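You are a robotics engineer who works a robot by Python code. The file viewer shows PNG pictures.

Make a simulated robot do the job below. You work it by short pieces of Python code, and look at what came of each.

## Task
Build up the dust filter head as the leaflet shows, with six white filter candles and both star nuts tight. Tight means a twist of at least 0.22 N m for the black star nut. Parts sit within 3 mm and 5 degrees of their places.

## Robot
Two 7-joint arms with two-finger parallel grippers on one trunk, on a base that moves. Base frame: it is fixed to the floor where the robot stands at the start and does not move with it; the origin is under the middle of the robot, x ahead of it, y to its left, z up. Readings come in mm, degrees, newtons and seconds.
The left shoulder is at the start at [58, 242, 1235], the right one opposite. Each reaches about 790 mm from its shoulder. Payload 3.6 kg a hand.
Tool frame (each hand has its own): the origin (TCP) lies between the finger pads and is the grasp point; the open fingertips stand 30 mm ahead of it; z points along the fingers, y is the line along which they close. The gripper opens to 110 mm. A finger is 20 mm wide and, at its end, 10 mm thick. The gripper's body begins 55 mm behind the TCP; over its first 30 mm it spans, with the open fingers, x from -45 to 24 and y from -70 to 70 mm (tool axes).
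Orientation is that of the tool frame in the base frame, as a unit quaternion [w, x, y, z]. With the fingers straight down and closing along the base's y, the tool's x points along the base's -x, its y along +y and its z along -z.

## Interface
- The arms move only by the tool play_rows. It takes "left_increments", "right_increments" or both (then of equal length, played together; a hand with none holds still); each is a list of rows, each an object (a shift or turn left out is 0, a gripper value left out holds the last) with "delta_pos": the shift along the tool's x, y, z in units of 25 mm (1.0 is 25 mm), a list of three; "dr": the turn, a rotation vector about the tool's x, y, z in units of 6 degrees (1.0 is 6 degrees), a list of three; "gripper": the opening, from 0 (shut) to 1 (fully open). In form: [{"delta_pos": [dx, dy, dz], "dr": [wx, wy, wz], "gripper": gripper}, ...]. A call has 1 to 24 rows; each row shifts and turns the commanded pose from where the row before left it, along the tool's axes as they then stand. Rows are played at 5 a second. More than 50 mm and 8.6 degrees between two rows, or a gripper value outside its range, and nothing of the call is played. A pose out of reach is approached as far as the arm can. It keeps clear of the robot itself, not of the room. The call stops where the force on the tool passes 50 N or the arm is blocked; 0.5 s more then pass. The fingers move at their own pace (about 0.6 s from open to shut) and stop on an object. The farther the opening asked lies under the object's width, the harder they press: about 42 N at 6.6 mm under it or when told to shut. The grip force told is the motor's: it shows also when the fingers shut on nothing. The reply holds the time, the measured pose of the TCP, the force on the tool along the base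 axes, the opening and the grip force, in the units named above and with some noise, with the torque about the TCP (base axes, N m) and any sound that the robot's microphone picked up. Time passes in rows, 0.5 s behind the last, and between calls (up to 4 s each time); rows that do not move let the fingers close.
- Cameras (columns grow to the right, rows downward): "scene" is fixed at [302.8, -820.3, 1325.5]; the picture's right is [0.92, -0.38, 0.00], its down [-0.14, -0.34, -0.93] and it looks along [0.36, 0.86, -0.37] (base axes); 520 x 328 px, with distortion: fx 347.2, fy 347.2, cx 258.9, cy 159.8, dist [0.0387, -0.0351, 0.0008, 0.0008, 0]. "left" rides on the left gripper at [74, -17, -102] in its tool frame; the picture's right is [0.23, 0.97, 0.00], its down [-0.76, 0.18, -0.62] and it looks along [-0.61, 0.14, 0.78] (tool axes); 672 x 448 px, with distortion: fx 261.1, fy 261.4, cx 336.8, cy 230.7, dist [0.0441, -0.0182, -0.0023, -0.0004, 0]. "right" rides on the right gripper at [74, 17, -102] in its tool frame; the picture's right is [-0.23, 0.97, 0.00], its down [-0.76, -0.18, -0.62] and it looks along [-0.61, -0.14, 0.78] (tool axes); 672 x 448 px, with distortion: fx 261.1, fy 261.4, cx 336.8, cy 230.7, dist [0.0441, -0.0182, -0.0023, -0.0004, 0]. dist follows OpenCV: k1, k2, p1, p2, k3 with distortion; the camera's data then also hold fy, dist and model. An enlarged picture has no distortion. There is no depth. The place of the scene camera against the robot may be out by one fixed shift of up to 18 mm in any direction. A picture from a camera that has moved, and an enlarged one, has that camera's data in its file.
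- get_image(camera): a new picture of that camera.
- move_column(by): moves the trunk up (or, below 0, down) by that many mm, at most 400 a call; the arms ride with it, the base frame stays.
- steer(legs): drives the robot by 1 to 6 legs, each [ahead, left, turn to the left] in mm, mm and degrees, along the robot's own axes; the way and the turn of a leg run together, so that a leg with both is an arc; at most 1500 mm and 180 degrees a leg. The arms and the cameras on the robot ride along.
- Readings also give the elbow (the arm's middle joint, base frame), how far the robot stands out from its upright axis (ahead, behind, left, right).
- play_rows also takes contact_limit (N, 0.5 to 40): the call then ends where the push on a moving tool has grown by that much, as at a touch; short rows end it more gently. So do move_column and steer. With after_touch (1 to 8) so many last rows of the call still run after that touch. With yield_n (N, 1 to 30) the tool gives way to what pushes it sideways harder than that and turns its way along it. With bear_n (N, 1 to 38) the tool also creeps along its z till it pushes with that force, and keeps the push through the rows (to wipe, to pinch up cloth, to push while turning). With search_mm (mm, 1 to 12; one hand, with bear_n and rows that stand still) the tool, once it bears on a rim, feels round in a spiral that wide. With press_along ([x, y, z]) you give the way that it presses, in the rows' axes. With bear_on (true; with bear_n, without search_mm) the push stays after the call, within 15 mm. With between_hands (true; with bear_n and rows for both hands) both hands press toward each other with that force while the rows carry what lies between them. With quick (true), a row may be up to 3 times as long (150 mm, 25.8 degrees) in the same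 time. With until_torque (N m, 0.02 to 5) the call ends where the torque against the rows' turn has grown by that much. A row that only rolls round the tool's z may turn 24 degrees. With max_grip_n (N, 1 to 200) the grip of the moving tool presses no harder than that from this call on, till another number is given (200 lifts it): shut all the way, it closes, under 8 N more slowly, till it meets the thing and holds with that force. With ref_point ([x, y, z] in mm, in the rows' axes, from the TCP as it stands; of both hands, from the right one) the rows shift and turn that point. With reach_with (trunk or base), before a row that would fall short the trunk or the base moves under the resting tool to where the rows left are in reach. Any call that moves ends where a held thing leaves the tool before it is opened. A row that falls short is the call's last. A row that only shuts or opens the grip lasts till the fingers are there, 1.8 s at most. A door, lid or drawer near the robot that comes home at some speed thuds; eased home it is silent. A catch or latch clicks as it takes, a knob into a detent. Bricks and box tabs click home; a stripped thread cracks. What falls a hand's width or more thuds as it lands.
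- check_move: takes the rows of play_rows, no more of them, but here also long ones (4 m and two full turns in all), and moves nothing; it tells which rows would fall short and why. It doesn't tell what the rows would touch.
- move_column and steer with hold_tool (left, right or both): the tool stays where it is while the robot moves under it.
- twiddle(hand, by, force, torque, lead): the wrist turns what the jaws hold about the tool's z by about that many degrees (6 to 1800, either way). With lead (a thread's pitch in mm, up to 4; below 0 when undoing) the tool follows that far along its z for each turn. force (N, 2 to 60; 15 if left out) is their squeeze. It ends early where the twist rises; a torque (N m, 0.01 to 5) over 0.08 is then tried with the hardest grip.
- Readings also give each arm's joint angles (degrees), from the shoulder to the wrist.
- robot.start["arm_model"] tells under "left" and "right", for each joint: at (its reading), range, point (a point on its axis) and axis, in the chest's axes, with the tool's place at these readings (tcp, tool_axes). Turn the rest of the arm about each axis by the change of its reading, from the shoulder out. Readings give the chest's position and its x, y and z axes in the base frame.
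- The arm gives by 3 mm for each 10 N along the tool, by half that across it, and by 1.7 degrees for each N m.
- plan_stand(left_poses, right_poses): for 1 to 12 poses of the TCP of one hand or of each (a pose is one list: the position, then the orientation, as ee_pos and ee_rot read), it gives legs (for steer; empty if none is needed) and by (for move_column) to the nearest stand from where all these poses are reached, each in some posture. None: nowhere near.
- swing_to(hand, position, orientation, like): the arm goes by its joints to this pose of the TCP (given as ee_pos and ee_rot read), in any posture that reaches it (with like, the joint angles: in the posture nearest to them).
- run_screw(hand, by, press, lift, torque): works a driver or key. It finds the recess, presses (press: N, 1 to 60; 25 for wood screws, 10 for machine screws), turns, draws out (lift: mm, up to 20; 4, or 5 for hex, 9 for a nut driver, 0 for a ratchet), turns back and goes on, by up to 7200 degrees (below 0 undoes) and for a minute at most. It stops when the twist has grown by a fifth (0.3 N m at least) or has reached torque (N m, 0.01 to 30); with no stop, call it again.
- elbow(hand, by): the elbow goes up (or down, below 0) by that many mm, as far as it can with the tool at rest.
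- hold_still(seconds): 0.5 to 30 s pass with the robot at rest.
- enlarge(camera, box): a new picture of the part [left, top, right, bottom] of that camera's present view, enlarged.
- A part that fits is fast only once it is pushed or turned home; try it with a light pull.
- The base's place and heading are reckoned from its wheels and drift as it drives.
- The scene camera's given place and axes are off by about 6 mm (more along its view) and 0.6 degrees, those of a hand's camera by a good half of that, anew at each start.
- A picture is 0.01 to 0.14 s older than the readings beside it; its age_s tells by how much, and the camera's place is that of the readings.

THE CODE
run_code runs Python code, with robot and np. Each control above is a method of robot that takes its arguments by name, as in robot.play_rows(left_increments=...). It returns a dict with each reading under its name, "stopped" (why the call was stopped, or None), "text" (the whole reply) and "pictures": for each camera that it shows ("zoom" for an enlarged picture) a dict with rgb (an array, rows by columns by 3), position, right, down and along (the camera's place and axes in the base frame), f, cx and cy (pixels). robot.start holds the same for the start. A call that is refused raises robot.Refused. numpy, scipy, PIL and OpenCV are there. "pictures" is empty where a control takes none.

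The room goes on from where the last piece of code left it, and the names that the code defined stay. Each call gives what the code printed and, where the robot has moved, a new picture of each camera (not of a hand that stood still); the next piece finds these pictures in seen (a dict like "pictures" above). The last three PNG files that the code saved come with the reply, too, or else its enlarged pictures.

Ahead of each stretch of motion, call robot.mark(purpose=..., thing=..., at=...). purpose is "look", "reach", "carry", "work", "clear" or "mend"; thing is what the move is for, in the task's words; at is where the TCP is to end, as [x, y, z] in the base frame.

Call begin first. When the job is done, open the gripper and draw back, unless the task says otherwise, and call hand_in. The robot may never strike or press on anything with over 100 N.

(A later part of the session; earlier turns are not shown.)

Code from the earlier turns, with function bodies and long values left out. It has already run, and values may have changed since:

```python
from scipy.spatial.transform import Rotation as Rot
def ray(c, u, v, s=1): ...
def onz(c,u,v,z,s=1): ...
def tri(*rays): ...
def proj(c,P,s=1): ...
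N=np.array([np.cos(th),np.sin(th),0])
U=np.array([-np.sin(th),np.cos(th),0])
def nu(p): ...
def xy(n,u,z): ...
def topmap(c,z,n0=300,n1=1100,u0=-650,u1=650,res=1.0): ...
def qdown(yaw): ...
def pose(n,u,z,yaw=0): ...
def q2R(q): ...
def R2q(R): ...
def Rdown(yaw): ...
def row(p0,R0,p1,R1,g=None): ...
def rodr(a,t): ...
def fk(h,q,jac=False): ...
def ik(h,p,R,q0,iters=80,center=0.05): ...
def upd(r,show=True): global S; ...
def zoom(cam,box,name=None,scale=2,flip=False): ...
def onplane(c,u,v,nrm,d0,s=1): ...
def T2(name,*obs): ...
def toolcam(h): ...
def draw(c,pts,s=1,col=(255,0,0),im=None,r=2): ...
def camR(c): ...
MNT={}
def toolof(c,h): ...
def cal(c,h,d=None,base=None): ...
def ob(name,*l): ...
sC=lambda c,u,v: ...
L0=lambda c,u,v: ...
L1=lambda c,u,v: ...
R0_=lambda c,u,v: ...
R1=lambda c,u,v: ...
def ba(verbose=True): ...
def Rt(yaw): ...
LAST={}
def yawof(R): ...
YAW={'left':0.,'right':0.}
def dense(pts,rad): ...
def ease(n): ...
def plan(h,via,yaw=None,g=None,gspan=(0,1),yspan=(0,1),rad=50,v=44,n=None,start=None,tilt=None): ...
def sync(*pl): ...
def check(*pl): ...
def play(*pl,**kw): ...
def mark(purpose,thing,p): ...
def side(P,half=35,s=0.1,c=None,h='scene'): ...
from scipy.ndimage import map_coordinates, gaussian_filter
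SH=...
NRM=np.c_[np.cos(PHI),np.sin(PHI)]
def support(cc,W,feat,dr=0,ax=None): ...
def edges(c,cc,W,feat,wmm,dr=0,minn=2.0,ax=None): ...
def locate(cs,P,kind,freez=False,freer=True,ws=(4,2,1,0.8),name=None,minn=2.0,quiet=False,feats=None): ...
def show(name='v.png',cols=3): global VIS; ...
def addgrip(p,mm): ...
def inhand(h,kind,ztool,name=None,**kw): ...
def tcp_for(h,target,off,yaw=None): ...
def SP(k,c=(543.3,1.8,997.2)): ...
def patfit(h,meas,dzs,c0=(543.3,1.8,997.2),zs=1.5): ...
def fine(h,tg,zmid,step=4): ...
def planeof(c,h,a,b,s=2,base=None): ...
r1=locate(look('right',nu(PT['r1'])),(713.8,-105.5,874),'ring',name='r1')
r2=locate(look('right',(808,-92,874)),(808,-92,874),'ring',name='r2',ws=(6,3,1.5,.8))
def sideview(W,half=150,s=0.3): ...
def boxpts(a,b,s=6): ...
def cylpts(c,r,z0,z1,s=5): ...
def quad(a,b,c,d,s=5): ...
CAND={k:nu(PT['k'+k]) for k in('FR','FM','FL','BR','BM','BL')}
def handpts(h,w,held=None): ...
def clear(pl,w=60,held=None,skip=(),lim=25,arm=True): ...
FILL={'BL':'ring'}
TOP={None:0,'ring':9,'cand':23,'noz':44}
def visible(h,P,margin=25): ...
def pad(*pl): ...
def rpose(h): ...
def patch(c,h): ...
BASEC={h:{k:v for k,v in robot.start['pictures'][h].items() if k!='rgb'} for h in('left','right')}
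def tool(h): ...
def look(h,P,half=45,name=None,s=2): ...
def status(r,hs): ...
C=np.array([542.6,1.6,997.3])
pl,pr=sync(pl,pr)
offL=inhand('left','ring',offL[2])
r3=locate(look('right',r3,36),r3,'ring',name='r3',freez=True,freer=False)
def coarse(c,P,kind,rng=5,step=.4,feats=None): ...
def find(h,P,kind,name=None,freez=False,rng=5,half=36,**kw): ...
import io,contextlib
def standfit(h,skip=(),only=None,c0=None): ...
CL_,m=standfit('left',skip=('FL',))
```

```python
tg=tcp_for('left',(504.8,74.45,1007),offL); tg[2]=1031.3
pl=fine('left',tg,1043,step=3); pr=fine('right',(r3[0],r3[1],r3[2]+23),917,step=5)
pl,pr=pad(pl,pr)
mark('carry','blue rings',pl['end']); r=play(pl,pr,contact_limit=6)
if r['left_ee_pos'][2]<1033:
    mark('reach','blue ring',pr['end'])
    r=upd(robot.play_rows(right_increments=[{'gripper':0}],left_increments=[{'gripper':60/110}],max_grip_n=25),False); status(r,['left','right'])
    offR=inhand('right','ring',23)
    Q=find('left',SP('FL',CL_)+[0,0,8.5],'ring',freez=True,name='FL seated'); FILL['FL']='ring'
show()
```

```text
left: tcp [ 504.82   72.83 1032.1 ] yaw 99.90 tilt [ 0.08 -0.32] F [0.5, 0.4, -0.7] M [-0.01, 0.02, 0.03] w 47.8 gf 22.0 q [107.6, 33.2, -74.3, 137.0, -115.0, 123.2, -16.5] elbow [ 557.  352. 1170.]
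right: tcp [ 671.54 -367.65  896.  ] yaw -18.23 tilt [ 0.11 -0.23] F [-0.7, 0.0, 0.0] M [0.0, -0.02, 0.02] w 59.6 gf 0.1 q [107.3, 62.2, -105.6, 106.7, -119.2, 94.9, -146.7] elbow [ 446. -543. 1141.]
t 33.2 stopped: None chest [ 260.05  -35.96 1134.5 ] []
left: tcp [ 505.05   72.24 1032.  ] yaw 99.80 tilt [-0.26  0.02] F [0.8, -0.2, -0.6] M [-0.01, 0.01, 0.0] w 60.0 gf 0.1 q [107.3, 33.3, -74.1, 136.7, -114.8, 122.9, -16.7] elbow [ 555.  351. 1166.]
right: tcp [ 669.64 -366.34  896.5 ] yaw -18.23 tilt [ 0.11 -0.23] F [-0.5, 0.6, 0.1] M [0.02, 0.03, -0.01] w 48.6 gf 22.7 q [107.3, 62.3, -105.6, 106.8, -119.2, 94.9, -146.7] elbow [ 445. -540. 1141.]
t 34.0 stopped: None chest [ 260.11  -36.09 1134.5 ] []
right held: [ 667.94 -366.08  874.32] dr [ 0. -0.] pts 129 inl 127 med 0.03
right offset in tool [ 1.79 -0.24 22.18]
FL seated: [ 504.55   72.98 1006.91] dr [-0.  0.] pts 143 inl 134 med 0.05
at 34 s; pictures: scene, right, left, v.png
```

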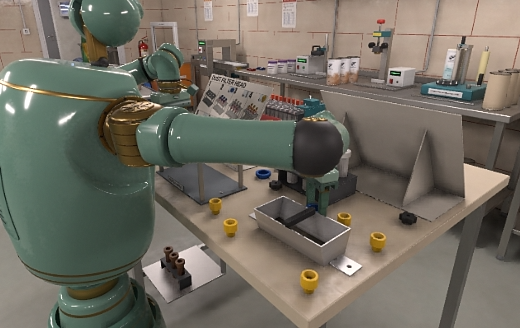

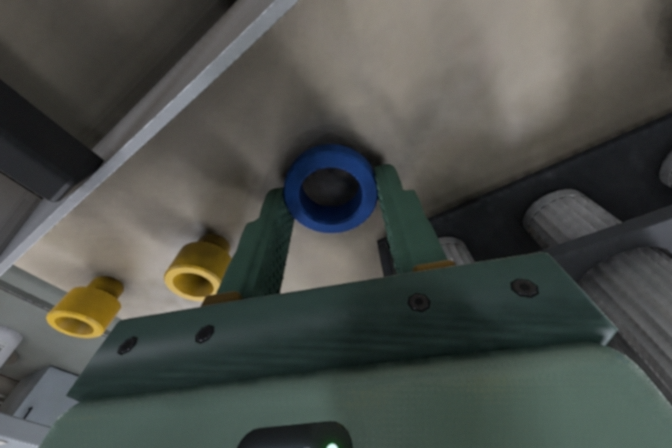

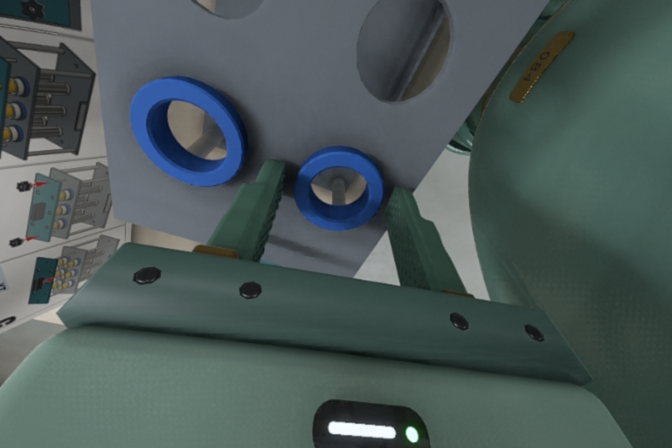

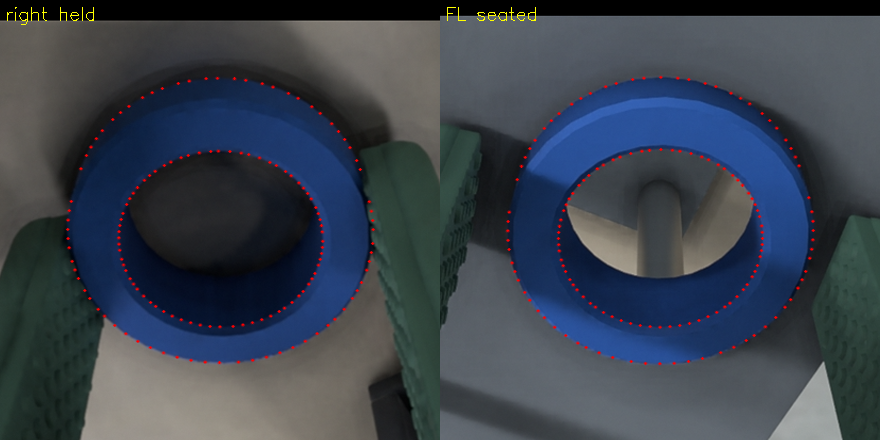

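```python
EST={h:rpose(h) for h in('left','right')}
def tool(h):
    LAST[h]=patch(BASEC[h],h); return EST[h]
def patch(c,h):
    p,R=EST[h]; t,M=MNT[h]; A=R.as_matrix()@M
    c=dict(c); c.update(position=p+R.apply(t),right=A[:,0],down=A[:,1],along=A[:,2],h=h); return c
def fuse(h,r,rows=None,kp=None,kr=.3):
    pm,Rm=rpose(h)
    c=r['pictures'].get(h) if r.get('pictures') else None
    if c is None: c=robot.get_image(camera=h)['pictures'][h]
    pc,Rc=toolof(c,h); pm=.55*pm+.45*pc; Rm=Rm*Rot.from_rotvec((Rm.inv()*Rc).as_rotvec()*.45)
    p,R=EST[h]; L=0
    if rows is None: EST[h]=(pm,R*Rot.from_rotvec((R.inv()*Rm).as_rotvec()*(1 if (R.inv()*Rm).magnitude()>.012 else .5))); return
    for w in rows:
        d=R.apply(np.array(w.get('delta_pos',[0,0,0]),float)*25); p=p+d; L+=np.linalg.norm(d); R=R*Rot.from_rotvec(np.radians(np.array(w.get('dr',[0,0,0]),float)*6))
    k=kp if kp is not None else (.7 if L>80 else .3)
    if np.linalg.norm(pm-p)>4: k=1
    if (R.inv()*Rm).magnitude()>.02: kr=1
    EST[h]=(p+k*(pm-p),R*Rot.from_rotvec((R.inv()*Rm).as_rotvec()*kr))
def play(*pl,**kw):
    n=len(pl[0]['rows']); k=int(np.ceil(n/24)); cuts=np.linspace(0,n,k+1).round().astype(int)
    for a,b in zip(cuts[:-1],cuts[1:]):
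        r=upd(robot.play_rows(**{p['h']+'_increments':p['rows'][a:b] for p in pl},**kw),False)
        free=not r['stopped'] and not any(x in kw for x in('bear_n','yield_n','search_mm'))
        for p in pl: fuse(p['h'],r,p['rows'][a:b] if free else None)
        if r['stopped']: break
    for p in pl: YAW[p['h']]=p['yaw']
    status(r,[p['h'] for p in pl]); return r
def grip(h,mm): return dict(h=h,rows=[{'gripper':mm/110}],yaw=YAW[h],end=EST[h][0])
def inhand(h,kind,ztool,name=None,**kw):
    p,R=tool(h); P=nu(p+R.apply([0,0,ztool])); c=look(h,P,half=36); P=coarse(c,P,kind,5)
    Q=locate(c,P,kind,freez=True,freer=False,name=name or h+' held',ws=(1.5,1.5,1,.7,.5),**kw)
    off=R.inv().apply(xy(*Q)-p); print(h,'offset in tool',off); return off
pl=plan('left',[(505,72,1125),(600,330,1125)],yaw=125,yspan=(.3,1),rad=55)
pr=plan('right',[(668,-366,1020),(620,-250,1125),(*SP('BR',C)[:2],1125),tcp_for('right',SP('BR',C)+[0,0,27],offR,-3)],yaw=-3,yspan=(.4,.85),rad=[70,60,45])
pl,pr=sync(pl,pr); ok=check(pl,pr); clear(pl,60); clear(pr,50,held=(25,22,40))
if ok:
    mark('carry','blue ring',pr['end']); r=play(pl,pr)
    offR=inhand('right','ring',offR[2]); CR_,m=standfit('right',skip=('BR',)); print(SP('BR',CR_)); show()
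```

```text
14 rows: every row is in reach
left clearance {'stand': (5.6, 1), 'studL': (22.4, 4)} q [ 144.   71. -105.  111. -122.  140.  -67.]
right clearance {'kFR': (23.2, 1), 'stand': (9.5, 14), 'studR': (23.6, 13)} q [ 124.   20.  -94.  112. -101.  104. -119.]
left: tcp [ 598.95  329.82 1124.31] yaw 124.94 tilt [-0.03  0.  ] F [0.4, 0.8, -1.0] M [0.0, 0.02, 0.03] w 60.0 gf 0.1 q [134.9, 71.6, -93.3, 111.2, -127.9, 146.6, -70.3] elbow [ 390.  491. 1197.]
right: tcp [ 581.72  -69.98 1047.25] yaw -2.92 tilt [-0.03 -0.02] F [0.0, 0.0, 0.2] M [0.0, -0.01, 0.03] w 48.6 gf 22.7 q [120.6, 20.1, -89.1, 112.4, -105.9, 109.4, -120.4] elbow [ 563. -357. 1227.]
t 37.2 stopped: None chest [ 261.41  -35.96 1132.  ] []
right held: [ 580.    -70.13 1025.02] dr [-0.  0.] pts 142 inl 132 med 0.07
right offset in tool [ 1.72 -0.24 22.23]
FR: [ 503.91  -67.92 1006.3 ] dr [0.03 0.01] pts 75 inl 72 med 0.02 DROPPED
BM: [580.71   1.69 997.3 ] dr [-0.01] pts 72 inl 70 med 0.07 
BL: [ 582.07   72.32 1006.3 ] dr [0.03 0.03] pts 143 inl 143 med 0.07 
stand centre [542.63   1.55 998.41] res [-0.5 -0.   0.5  0. ]
[580.23 -68.67 998.41]
at 37 s; pictures: scene, right, left, v.png
```

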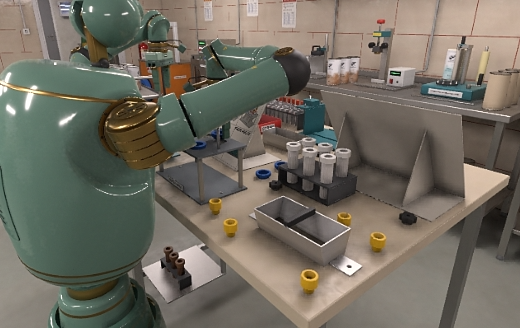

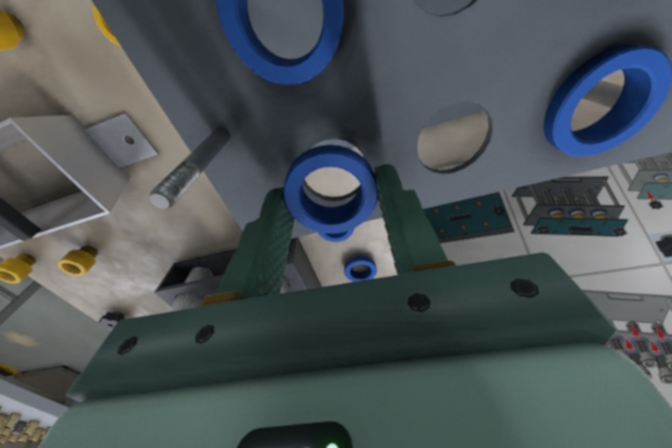

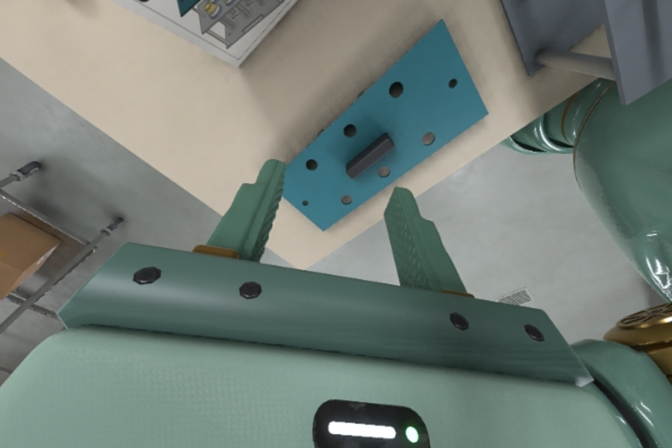

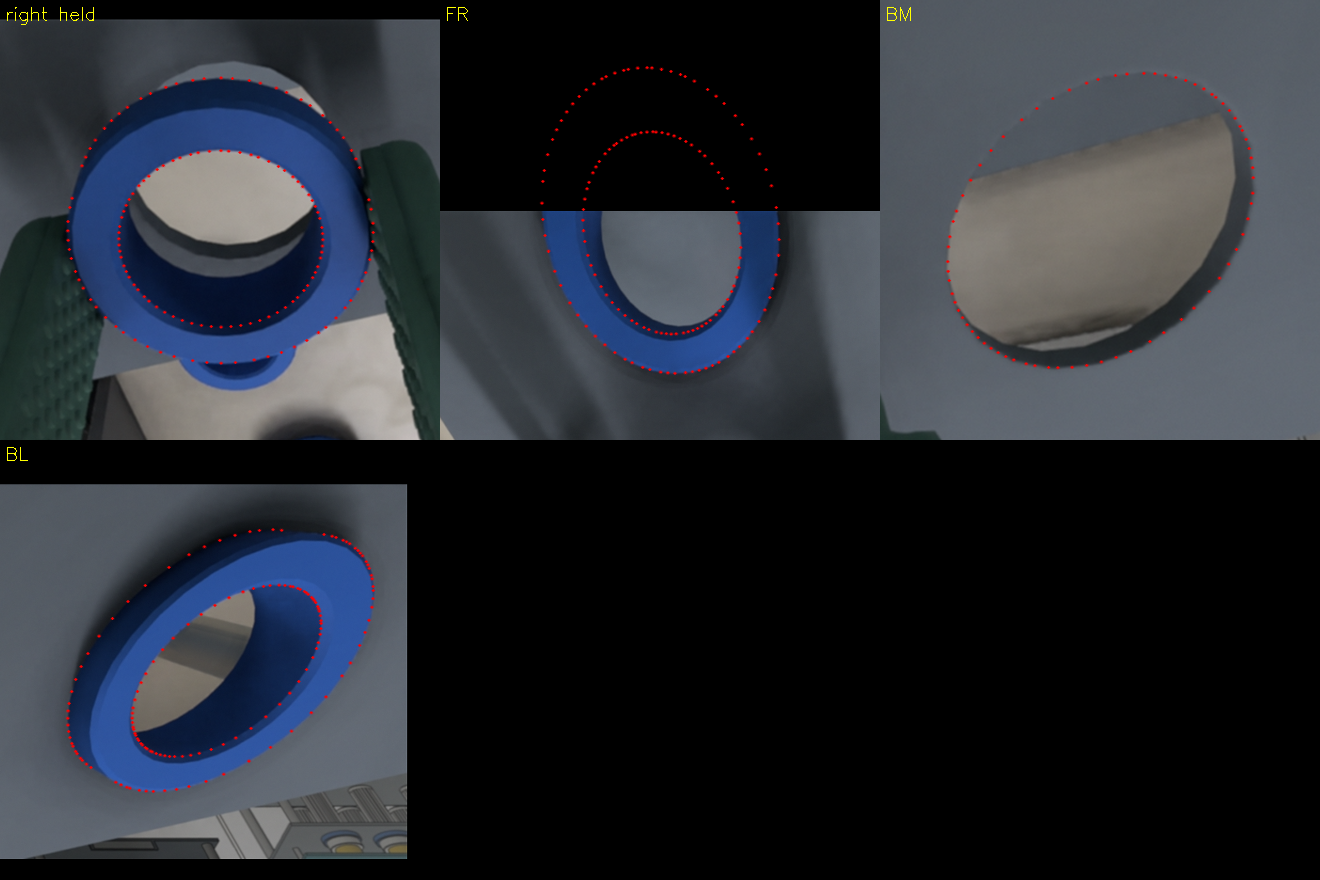

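```python
def lead(p,mm,**kw):
    p=dict(p); p['rows']=[{'gripper':mm/110}]+p['rows']; return p
tg=tcp_for('right',(580.1,-68.5,1007),offR); tg[2]=1030.3
pr=fine('right',tg,1043,step=3)
mark('carry','blue ring',pr['end']); r=play(pr,contact_limit=6)
assert r['right_ee_pos'][2]<1032.5
pr=plan('right',[(tg[0],tg[1],1075),(700,-112,1075),(716,-105.7,925)],yaw=-35,yspan=(.2,.65),rad=[30,50])
ok=check(pr); clear(pr,60)
```

```text
right: tcp [ 582.41  -68.52 1030.85] yaw -2.92 tilt [-0.02 -0.02] F [-1.5, -0.7, 1.2] M [0.0, 0.05, -0.01] w 48.6 gf 22.6 q [118.9, 19.8, -90.2, 112.9, -107.2, 107.8, -119.2] elbow [ 570. -357. 1220.]
t 38.7 stopped: None chest [ 261.12  -35.87 1132.  ] []
Traceback (most recent call last):
  File "code44", line 7, in <module>
    assert r['right_ee_pos'][2]<1032.5
           ^^^^^^^^^^^^^^^^^^^^^^^^^^^
AssertionError
at 39 s; pictures: scene, right
```

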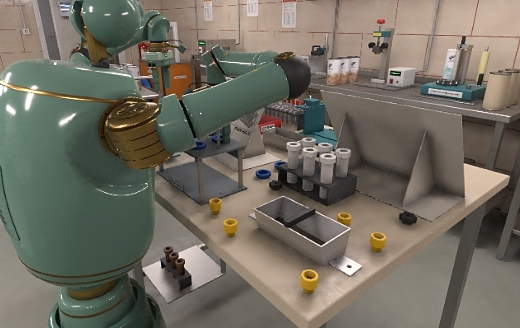

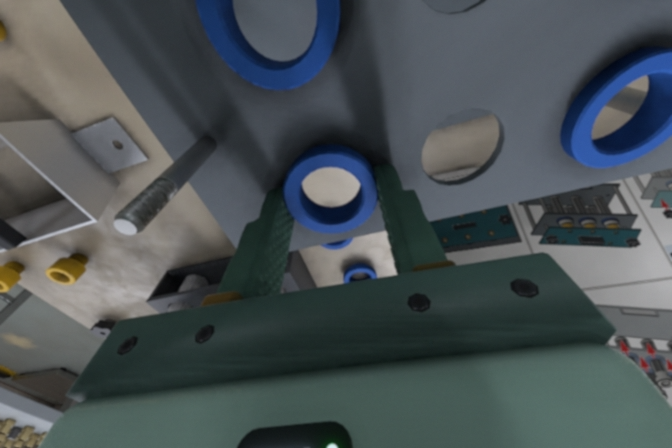

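```python
print(r['right_ee_pos'])
o=inhand('right','ring',offR[2]); CR2,m=standfit('right',skip=('BR',)); print(SP('BR',CR2)); VIS=[]
pr=plan('right',[(582,-68.5,1075),(706,-112,1075),(716,-105.7,925)],yaw=-35,yspan=(.2,.6),rad=[25,40])
ok=check(pr); clear(pr,60);
```

```text
[578.3, 103.2, 1032.6]
right held: [ 580.61  -68.63 1008.8 ] dr [-0.  0.] pts 137 inl 129 med 0.06
right offset in tool [ 1.8  -0.21 22.05]
FR: [ 503.47  -67.8  1006.3 ] dr [-0.13 -0.1 ] pts 73 inl 69 med 0.03 DROPPED
BM: [579.8    1.29 997.3 ] dr [-0.13] pts 72 inl 71 med 0.06 
BL: [ 581.17   71.37 1006.3 ] dr [-0.24 -0.08] pts 119 inl 119 med 0.06 
stand centre [542.19   1.43 997.47] res [-0.5  0.   0.5 -0. ]
[579.78 -68.79 997.47]
11 rows: every row is in reach
right clearance {'stand': (5.5, 1), 'studR': (22.3, 1)} q [ 109.   19. -103.   89. -111.   95. -106.]
at 39 s; pictures: scene, 260_zoom.png, 261_zoom.png, 262_zoom.png
```

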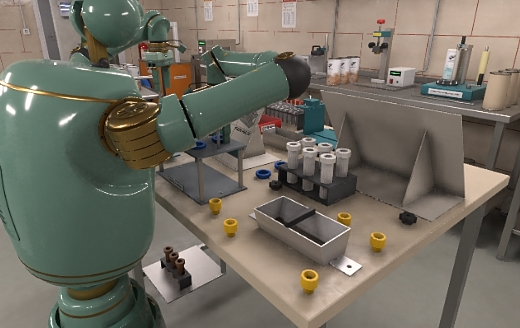

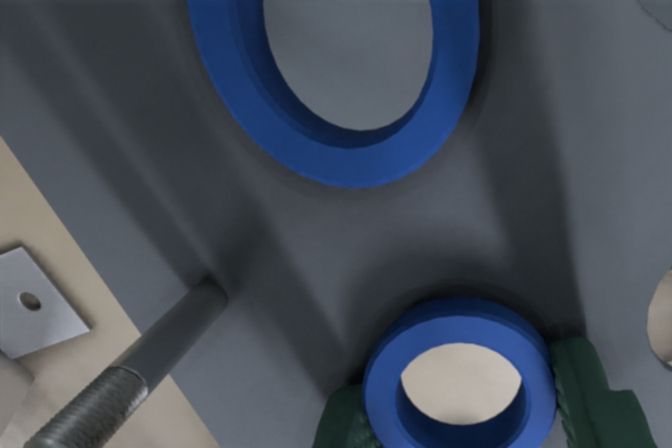

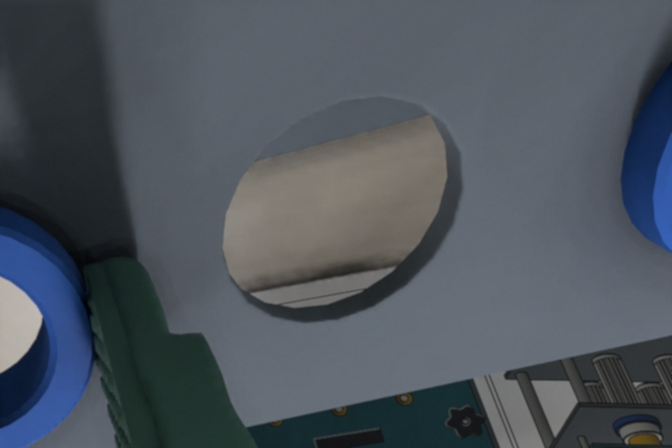

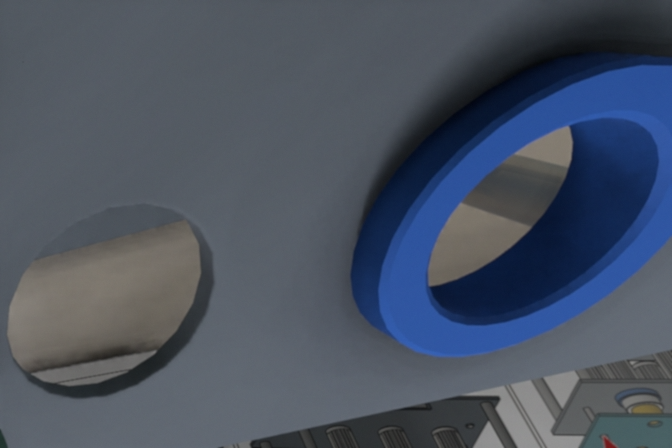

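```python
zst=look('right',(542,-120,1050),25,'a.png')
mark('reach','blue ring',pr['end']); r=play(lead(pr,60)); FILL['BR']='ring'
r1=find('right',r1,'ring',name='r1',freez=True)
r2=find('right',r2,'ring',name='r2') if visible('right',r2) else r2
show()
```

```text
right: tcp [ 714.72 -106.05  924.86] yaw -35.00 tilt [0.04 0.07] F [-0.8, -1.4, -0.1] M [-0.02, -0.03, 0.04] w 60.5 gf 0.0 q [105.2, 20.1, -98.5, 88.7, -116.6, 99.7, -108.1] elbow [ 581. -360. 1148.]
t 41.8 stopped: None chest [ 259.47  -35.79 1138.  ] []
r1: [ 716.22 -106.23  874.28] dr [-0.  0.] pts 144 inl 144 med 0.04
r2: [810.19 -93.53 874.  ] dr [0.18 0.13] pts 56 inl 55 med 0.03
at 42 s; pictures: scene, right, a.png, v.png
```

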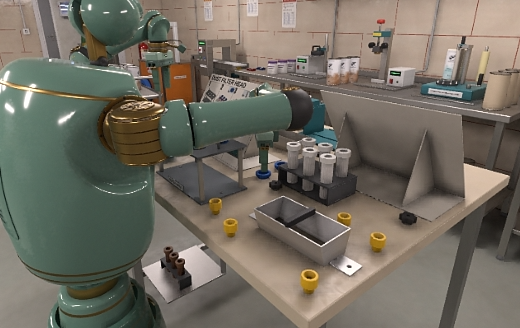

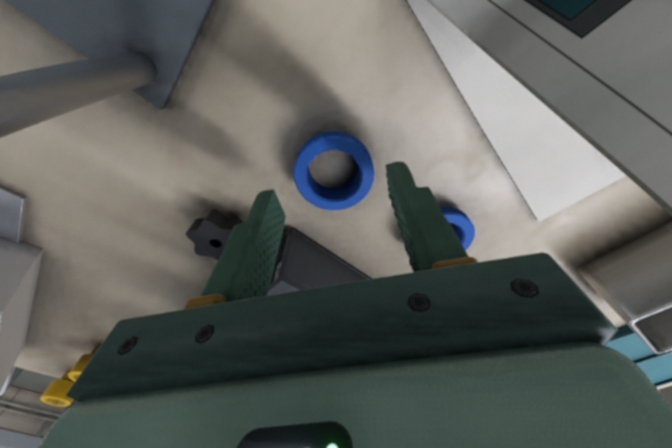

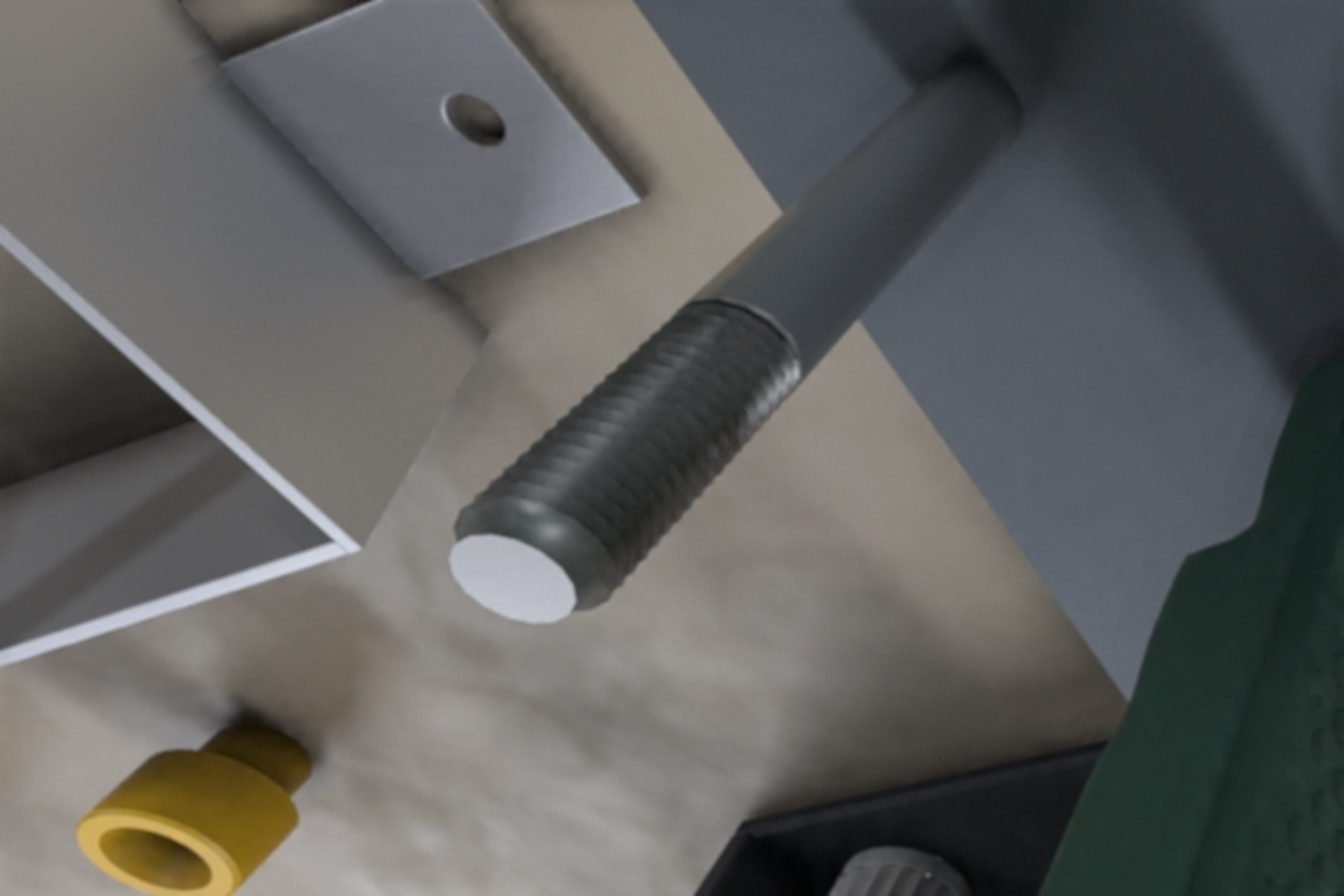

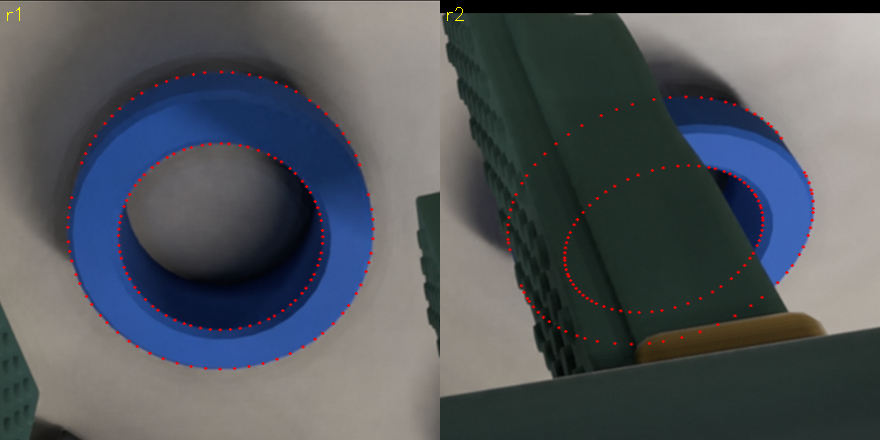

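```python
pr=addgrip(plan('right',[(r1[0],r1[1],r1[2]+23.2)],v=16),0)
mark('reach','blue ring',pr['end']); r=play(pr,max_grip_n=25)
offR=inhand('right','ring',23)
assert 46<r['right_grip_width']<51
pr=plan('right',[(716,-106,1090),(*SP('FM',C)[:2],1090),tcp_for('right',SP('FM',C)+[0,0,27],offR)],rad=[45,28])
ok=check(pr); cl=clear(pr,50,held=(25,22,40))
if ok and min(v[0] for v in cl.values())>8:
    mark('carry','blue ring',pr['end']); r=play(pr)
    offR=inhand('right','ring',offR[2]); CR_,m=standfit('right',skip=('FM',)); print(SP('FM',CR_))
show()
```

```text
right: tcp [ 716.   -105.96  897.54] yaw -34.97 tilt [-0.   -0.04] F [-0.5, -1.3, -0.2] M [0.02, -0.01, 0.0] w 47.6 gf 25.1 q [102.5, 19.7, -99.6, 87.9, -118.1, 96.9, -106.9] elbow [ 581. -355. 1134.]
t 44.2 stopped: None chest [ 259.56  -35.5  1138.  ] []
right held: [ 715.63 -105.98  873.82] dr [-0.  0.] pts 136 inl 131 med 0.03
right offset in tool [ 0.3  -0.23 23.71]
13 rows: every row is in reach
right clearance {'leaflet': (23.4, 1), 'stand': (11.0, 13)} q [ 123.    6.  -87.  114. -101.  103.  -69.]
right: tcp [ 506.59    2.66 1048.65] yaw -34.96 tilt [-0.01 -0.05] F [-0.1, 0.1, 0.1] M [0.0, -0.02, 0.02] w 47.6 gf 24.2 q [117.9, 4.9, -82.0, 113.7, -108.1, 112.2, -71.9] elbow [ 580. -277. 1222.]
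t 47.1 stopped: None chest [ 260.13  -35.67 1132.1 ] []
right held: [ 506.27    2.64 1025.02] dr [-0.  0.] pts 133 inl 128 med 0.07
right offset in tool [ 0.27 -0.2  23.63]
FR: [ 503.49  -68.   1006.3 ] dr [-0.25 -0.05] pts 58 inl 50 med 0.06 DROPPED
FL: [ 504.03   71.39 1006.3 ] dr [-0.02 -0.02] pts 142 inl 140 med 0.04 
BM: [579.64   1.42 997.3 ] dr [-0.16] pts 33 inl 27 med 0.08 DROPPED
BL: [ 581.24   71.49 1006.3 ] dr [-0.02 -0.04] pts 144 inl 143 med 0.04 
stand centre [540.98   1.25 999.34] res [-0.  -0.3  0.   0.3]
[502.98   1.47 999.34]
at 47 s; pictures: scene, right, v.png
```

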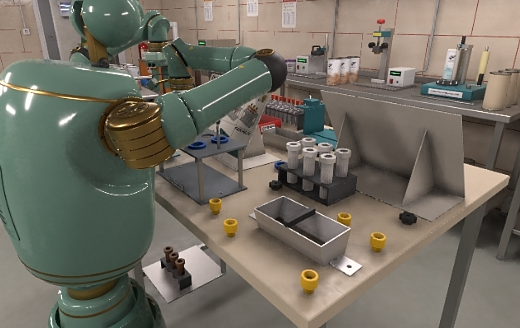

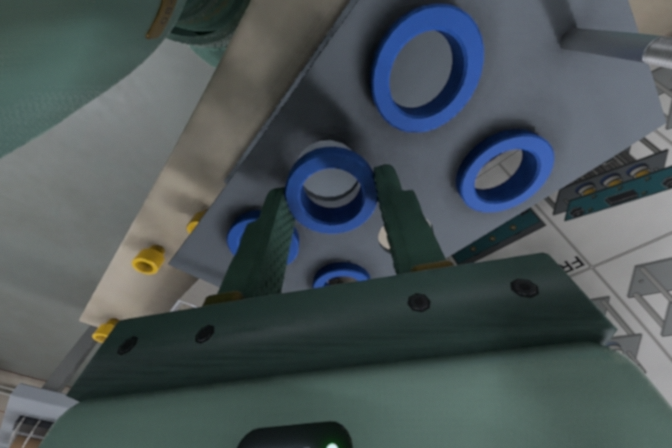

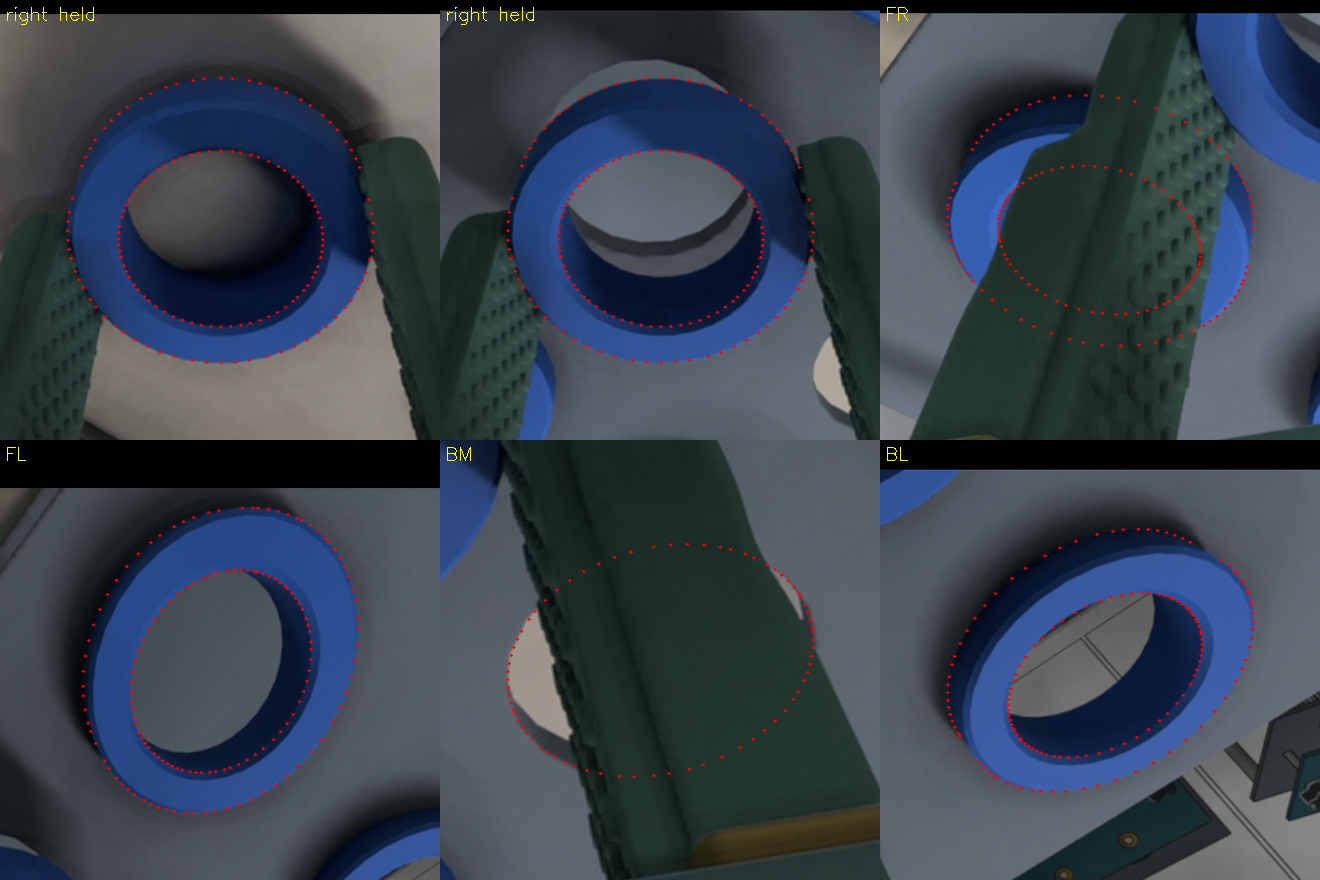

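```python
tg=tcp_for('right',(503.7,1.7,1006.3),offR); tg[2]=1031
pr=fine('right',tg,1045,step=3)
mark('carry','blue ring',pr['end']); r=play(pr,contact_limit=6)
o=inhand('right','ring',offR[2]); show()
pr=plan('right',[(tg[0],tg[1],1085),(720,-112,1085),(795,-112,1030),(810,-94,925)],yaw=-8,yspan=(.2,.6),rad=[25,60,50],g=58,gspan=(.3,1))
ok=check(pr); clear(pr,60);
pe=plan('right',[(810,-93.3,897)],start=pr['poses'][-1],yaw=-8); clear(pe,60);
```

```text
right: tcp [ 504.02    1.47 1031.03] yaw -34.95 tilt [-0.03 -0.05] F [1.9, 0.9, 0.8] M [0.01, -0.04, 0.03] w 47.6 gf 24.6 q [114.6, 4.8, -83.2, 115.6, -111.1, 111.3, -70.0] elbow [ 585. -278. 1207.]
t 48.8 stopped: None chest [ 259.85  -35.59 1135.8 ] []
right held: [ 503.67    1.52 1007.51] dr [-0.  0.] pts 125 inl 123 med 0.05
right offset in tool [ 0.34 -0.17 23.52]
13 rows: every row is in reach
right clearance {'stand': (6.0, 1), 'leaflet': (15.5, 12), 'arm-leaflet': (25.5, 13), 'rack': (24.0, 13)} q [ 107.    5. -108.   53. -104.   96. -156.]
right clearance {'leaflet': (15.9, 1), 'arm-leaflet': (25.6, 1), 'rack': (23.3, 1)} q [ 103.    4. -105.   52. -108.   95. -155.]
at 49 s; pictures: scene, right, v.png
```

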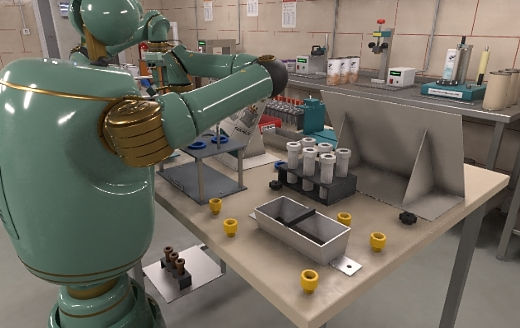

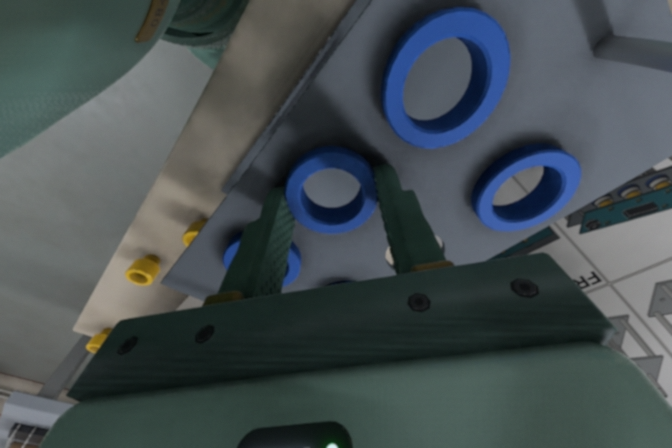

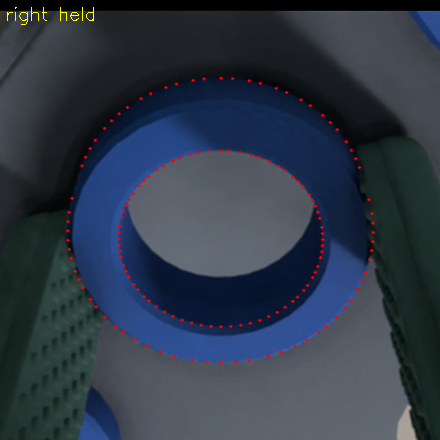

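```python
pr=plan('right',[(tg[0],tg[1],1085),(720,-112,1085),(795,-112,1030),(810,-95,925)],yaw=-8,yspan=(.2,.6),rad=[25,60,50],v=36)
mark('reach','blue ring',pr['end']); r=play(lead(pr,60)); FILL['FM']='ring'
r2=find('right',r2,'ring',name='r2',freez=True)
show(); zoom('scene',[225,60,345,190],'a.png');
```

```text
right: tcp [810.35 -95.42 924.34] yaw -7.99 tilt [ 0.02 -0.02] F [0.4, 0.4, 0.4] M [0.04, 0.03, 0.02] w 59.7 gf 0.0 q [105.1, 5.9, -101.9, 53.6, -110.8, 99.7, -156.4] elbow [ 593. -282. 1147.]
t 52.9 stopped: None chest [ 259.68  -35.12 1134.3 ] []
r2: [809.96 -92.59 874.09] dr [-0.  0.] pts 143 inl 143 med 0.03
at 53 s; pictures: scene, right, v.png, a.png
```

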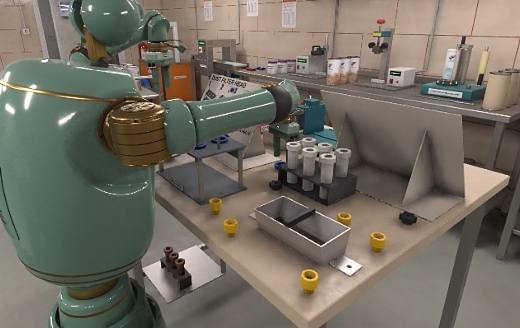

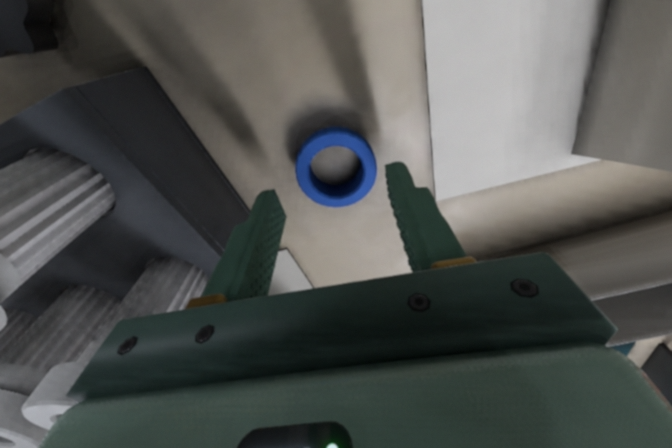

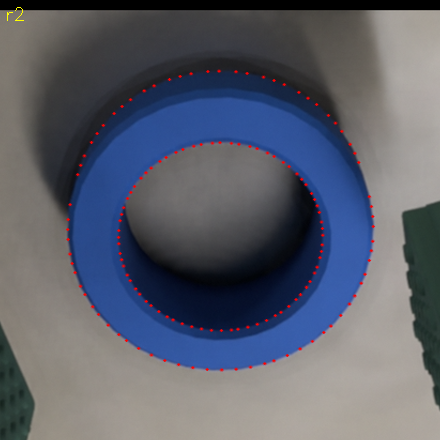

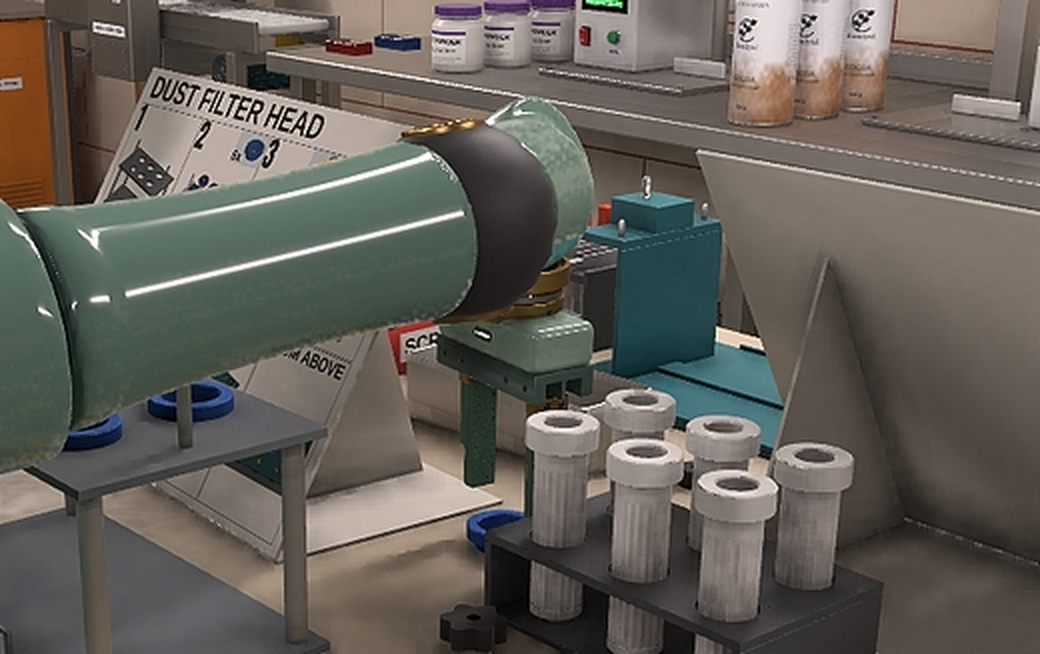

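```python
pr=addgrip(plan('right',[(r2[0],r2[1]-.3,r2[2]+23.2)],v=16),0)
mark('reach','blue ring',pr['end']); r=play(pr,max_grip_n=25)
offR=inhand('right','ring',23); VIS=[]
assert 46<r['right_grip_width']<51
pr=plan('right',[(808,-97,940),(790,-112,1030),(700,-95,1085),(*SP('BM',C)[:2],1085),tcp_for('right',SP('BM',C)+[0,0,27],offR,-30)],yaw=-30,yspan=(.5,.85),rad=[20,50,50,25],v=40)
ok=check(pr); cl=clear(pr,50,held=(25,22,40))
if ok and min(v[0] for v in cl.values())>8:
    mark('carry','blue ring',pr['end']); r=play(pr)
    offR=inhand('right','ring',offR[2]); CR_,m=standfit('right',skip=('BM',)); print(SP('BM',CR_))
show()
```

```text
right: tcp [809.63 -93.13 897.1 ] yaw -7.96 tilt [0.03 0.  ] F [-0.6, 0.0, -0.2] M [0.01, -0.02, -0.03] w 47.7 gf 22.3 q [102.3, 5.2, -102.3, 52.6, -111.3, 97.0, -155.2] elbow [ 591. -280. 1128.]
t 54.4 stopped: None chest [ 259.77  -35.15 1134.2 ] []
right held: [809.5  -93.36 874.81] dr [-0.  0.] pts 138 inl 132 med 0.04
right offset in tool [ 0.1  -0.23 22.28]
13 rows: every row is in reach
right clearance {'leaflet': (15.9, 3), 'arm-leaflet': (25.7, 1), 'stand': (9.6, 13)} q [ 124.    7.  -93.  101. -101.  103.  -90.]
right: tcp [ 581.18    2.14 1046.5 ] yaw -30.10 tilt [-0.02  0.02] F [-0.2, -0.4, -0.5] M [0.03, 0.02, 0.03] w 47.7 gf 22.3 q [118.0, 6.8, -87.2, 101.5, -109.0, 111.2, -90.9] elbow [ 578. -289. 1222.]
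t 57.4 stopped: None chest [ 259.36  -35.13 1134.8 ] []
right held: [ 581.01    2.   1024.24] dr [-0.  0.] pts 135 inl 129 med 0.06
right offset in tool [ 0.07 -0.22 22.26]
FR: [ 505.05  -68.54 1006.3 ] dr [-0.23 -0.1 ] pts 139 inl 128 med 0.08 
FM: [ 504.3     1.52 1006.3 ] dr [-0.11 -0.06] pts 136 inl 131 med 0.06 
BR: [ 580.75  -67.5  1006.3 ] dr [-0.23 -0.02] pts 68 inl 62 med 0.07 DROPPED
BL: [ 581.91   71.37 1006.3 ] dr [-0.05 -0.03] pts 142 inl 140 med 0.06 
stand centre [543.31   1.52 997.69] res [ 0.2  0.1 -0.9 -0.1  0.   0. ]
[581.31   1.3  997.69]
at 57 s; pictures: scene, right, v.png
```

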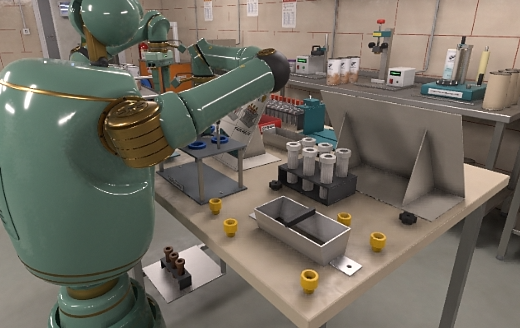

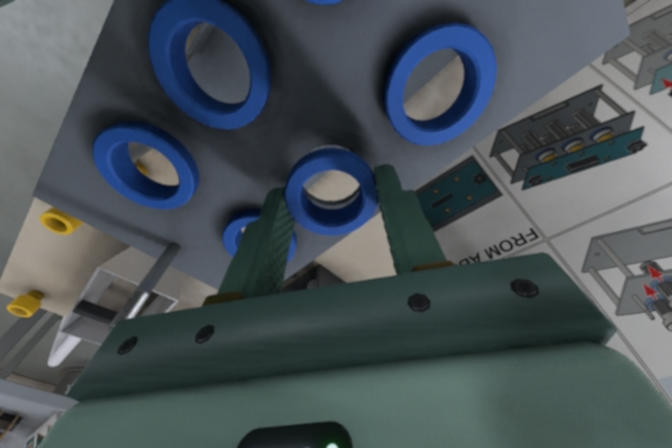

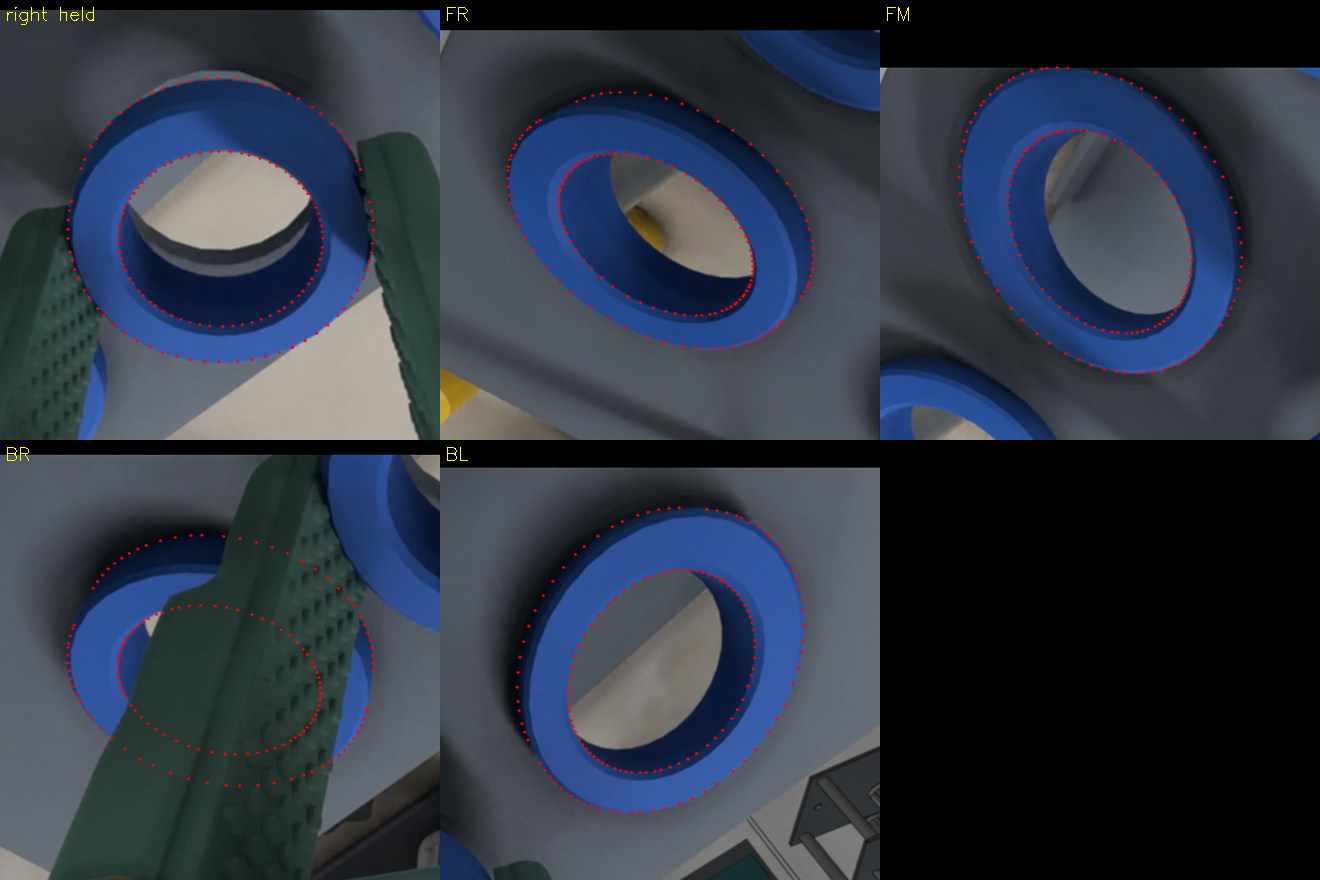

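```python
tg=tcp_for('right',(580.9,1.4,1006.3),offR); tg[2]=1030.3
pr=fine('right',tg,1043,step=3)
mark('carry','blue ring',pr['end']); r=play(pr,contact_limit=6)
o=inhand('right','ring',offR[2]); VIS=[]
assert EST['right'][0][2]<1032.5 and not r['stopped']
k='FL'; Pk=CAND[k]
pr=plan('right',[(tg[0],tg[1],1085),(Pk[0],Pk[1],1085),(Pk[0],Pk[1],1035)],yaw=-40,yspan=(.2,.8),rad=[25,35],g=54,gspan=(.3,1))
ok=check(pr); cl=clear(pr,60)
if ok:
    mark('reach','white filter candle',pr['end']); r=play(lead(pr,60)); FILL['BM']='ring'
    Pk=find('right',(Pk[0],Pk[1],985.5),'cand',name='kFL')
    Pk2=find('right',Pk,'cand',name='kFL',freez=True)
show()
```

```text
right: tcp [ 580.81    1.61 1030.15] yaw -29.95 tilt [0.01 0.04] F [-0.5, -0.7, -0.7] M [-0.01, 0.0, -0.01] w 47.7 gf 21.9 q [116.3, 6.9, -88.3, 102.6, -110.1, 109.6, -90.0] elbow [ 579. -285. 1213.]
t 59.0 stopped: None chest [ 259.48  -35.06 1134.8 ] []
right held: [ 580.57    1.54 1008.05] dr [-0.  0.] pts 134 inl 127 med 0.06
right offset in tool [ 0.16 -0.18 22.1 ]
10 rows: every row is in reach
right clearance {'stand': (5.1, 1), 'kFM': (22.0, 10), 'kFL': (20.2, 10)} q [ 122.   28. -104.   82. -106.  107. -124.]
right: tcp [ 751.95 -199.28 1035.64] yaw -40.01 tilt [0.02 0.  ] F [0.4, 0.5, 0.6] M [0.01, -0.01, 0.03] w 53.6 gf 0.1 q [119.6, 29.3, -100.1, 82.7, -110.2, 110.9, -124.2] elbow [ 550. -405. 1212.]
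t 61.8 stopped: None chest [ 260.77  -34.61 1133.1 ] []
kFL: [ 753.73 -200.14  985.5 ] dr [ 0.4  -0.16] pts 143 inl 141 med 0.04
kFL: [ 753.14 -199.27  987.79] dr [ 0. -0.] pts 143 inl 119 med 0.14
at 62 s; pictures: scene, right, v.png
```

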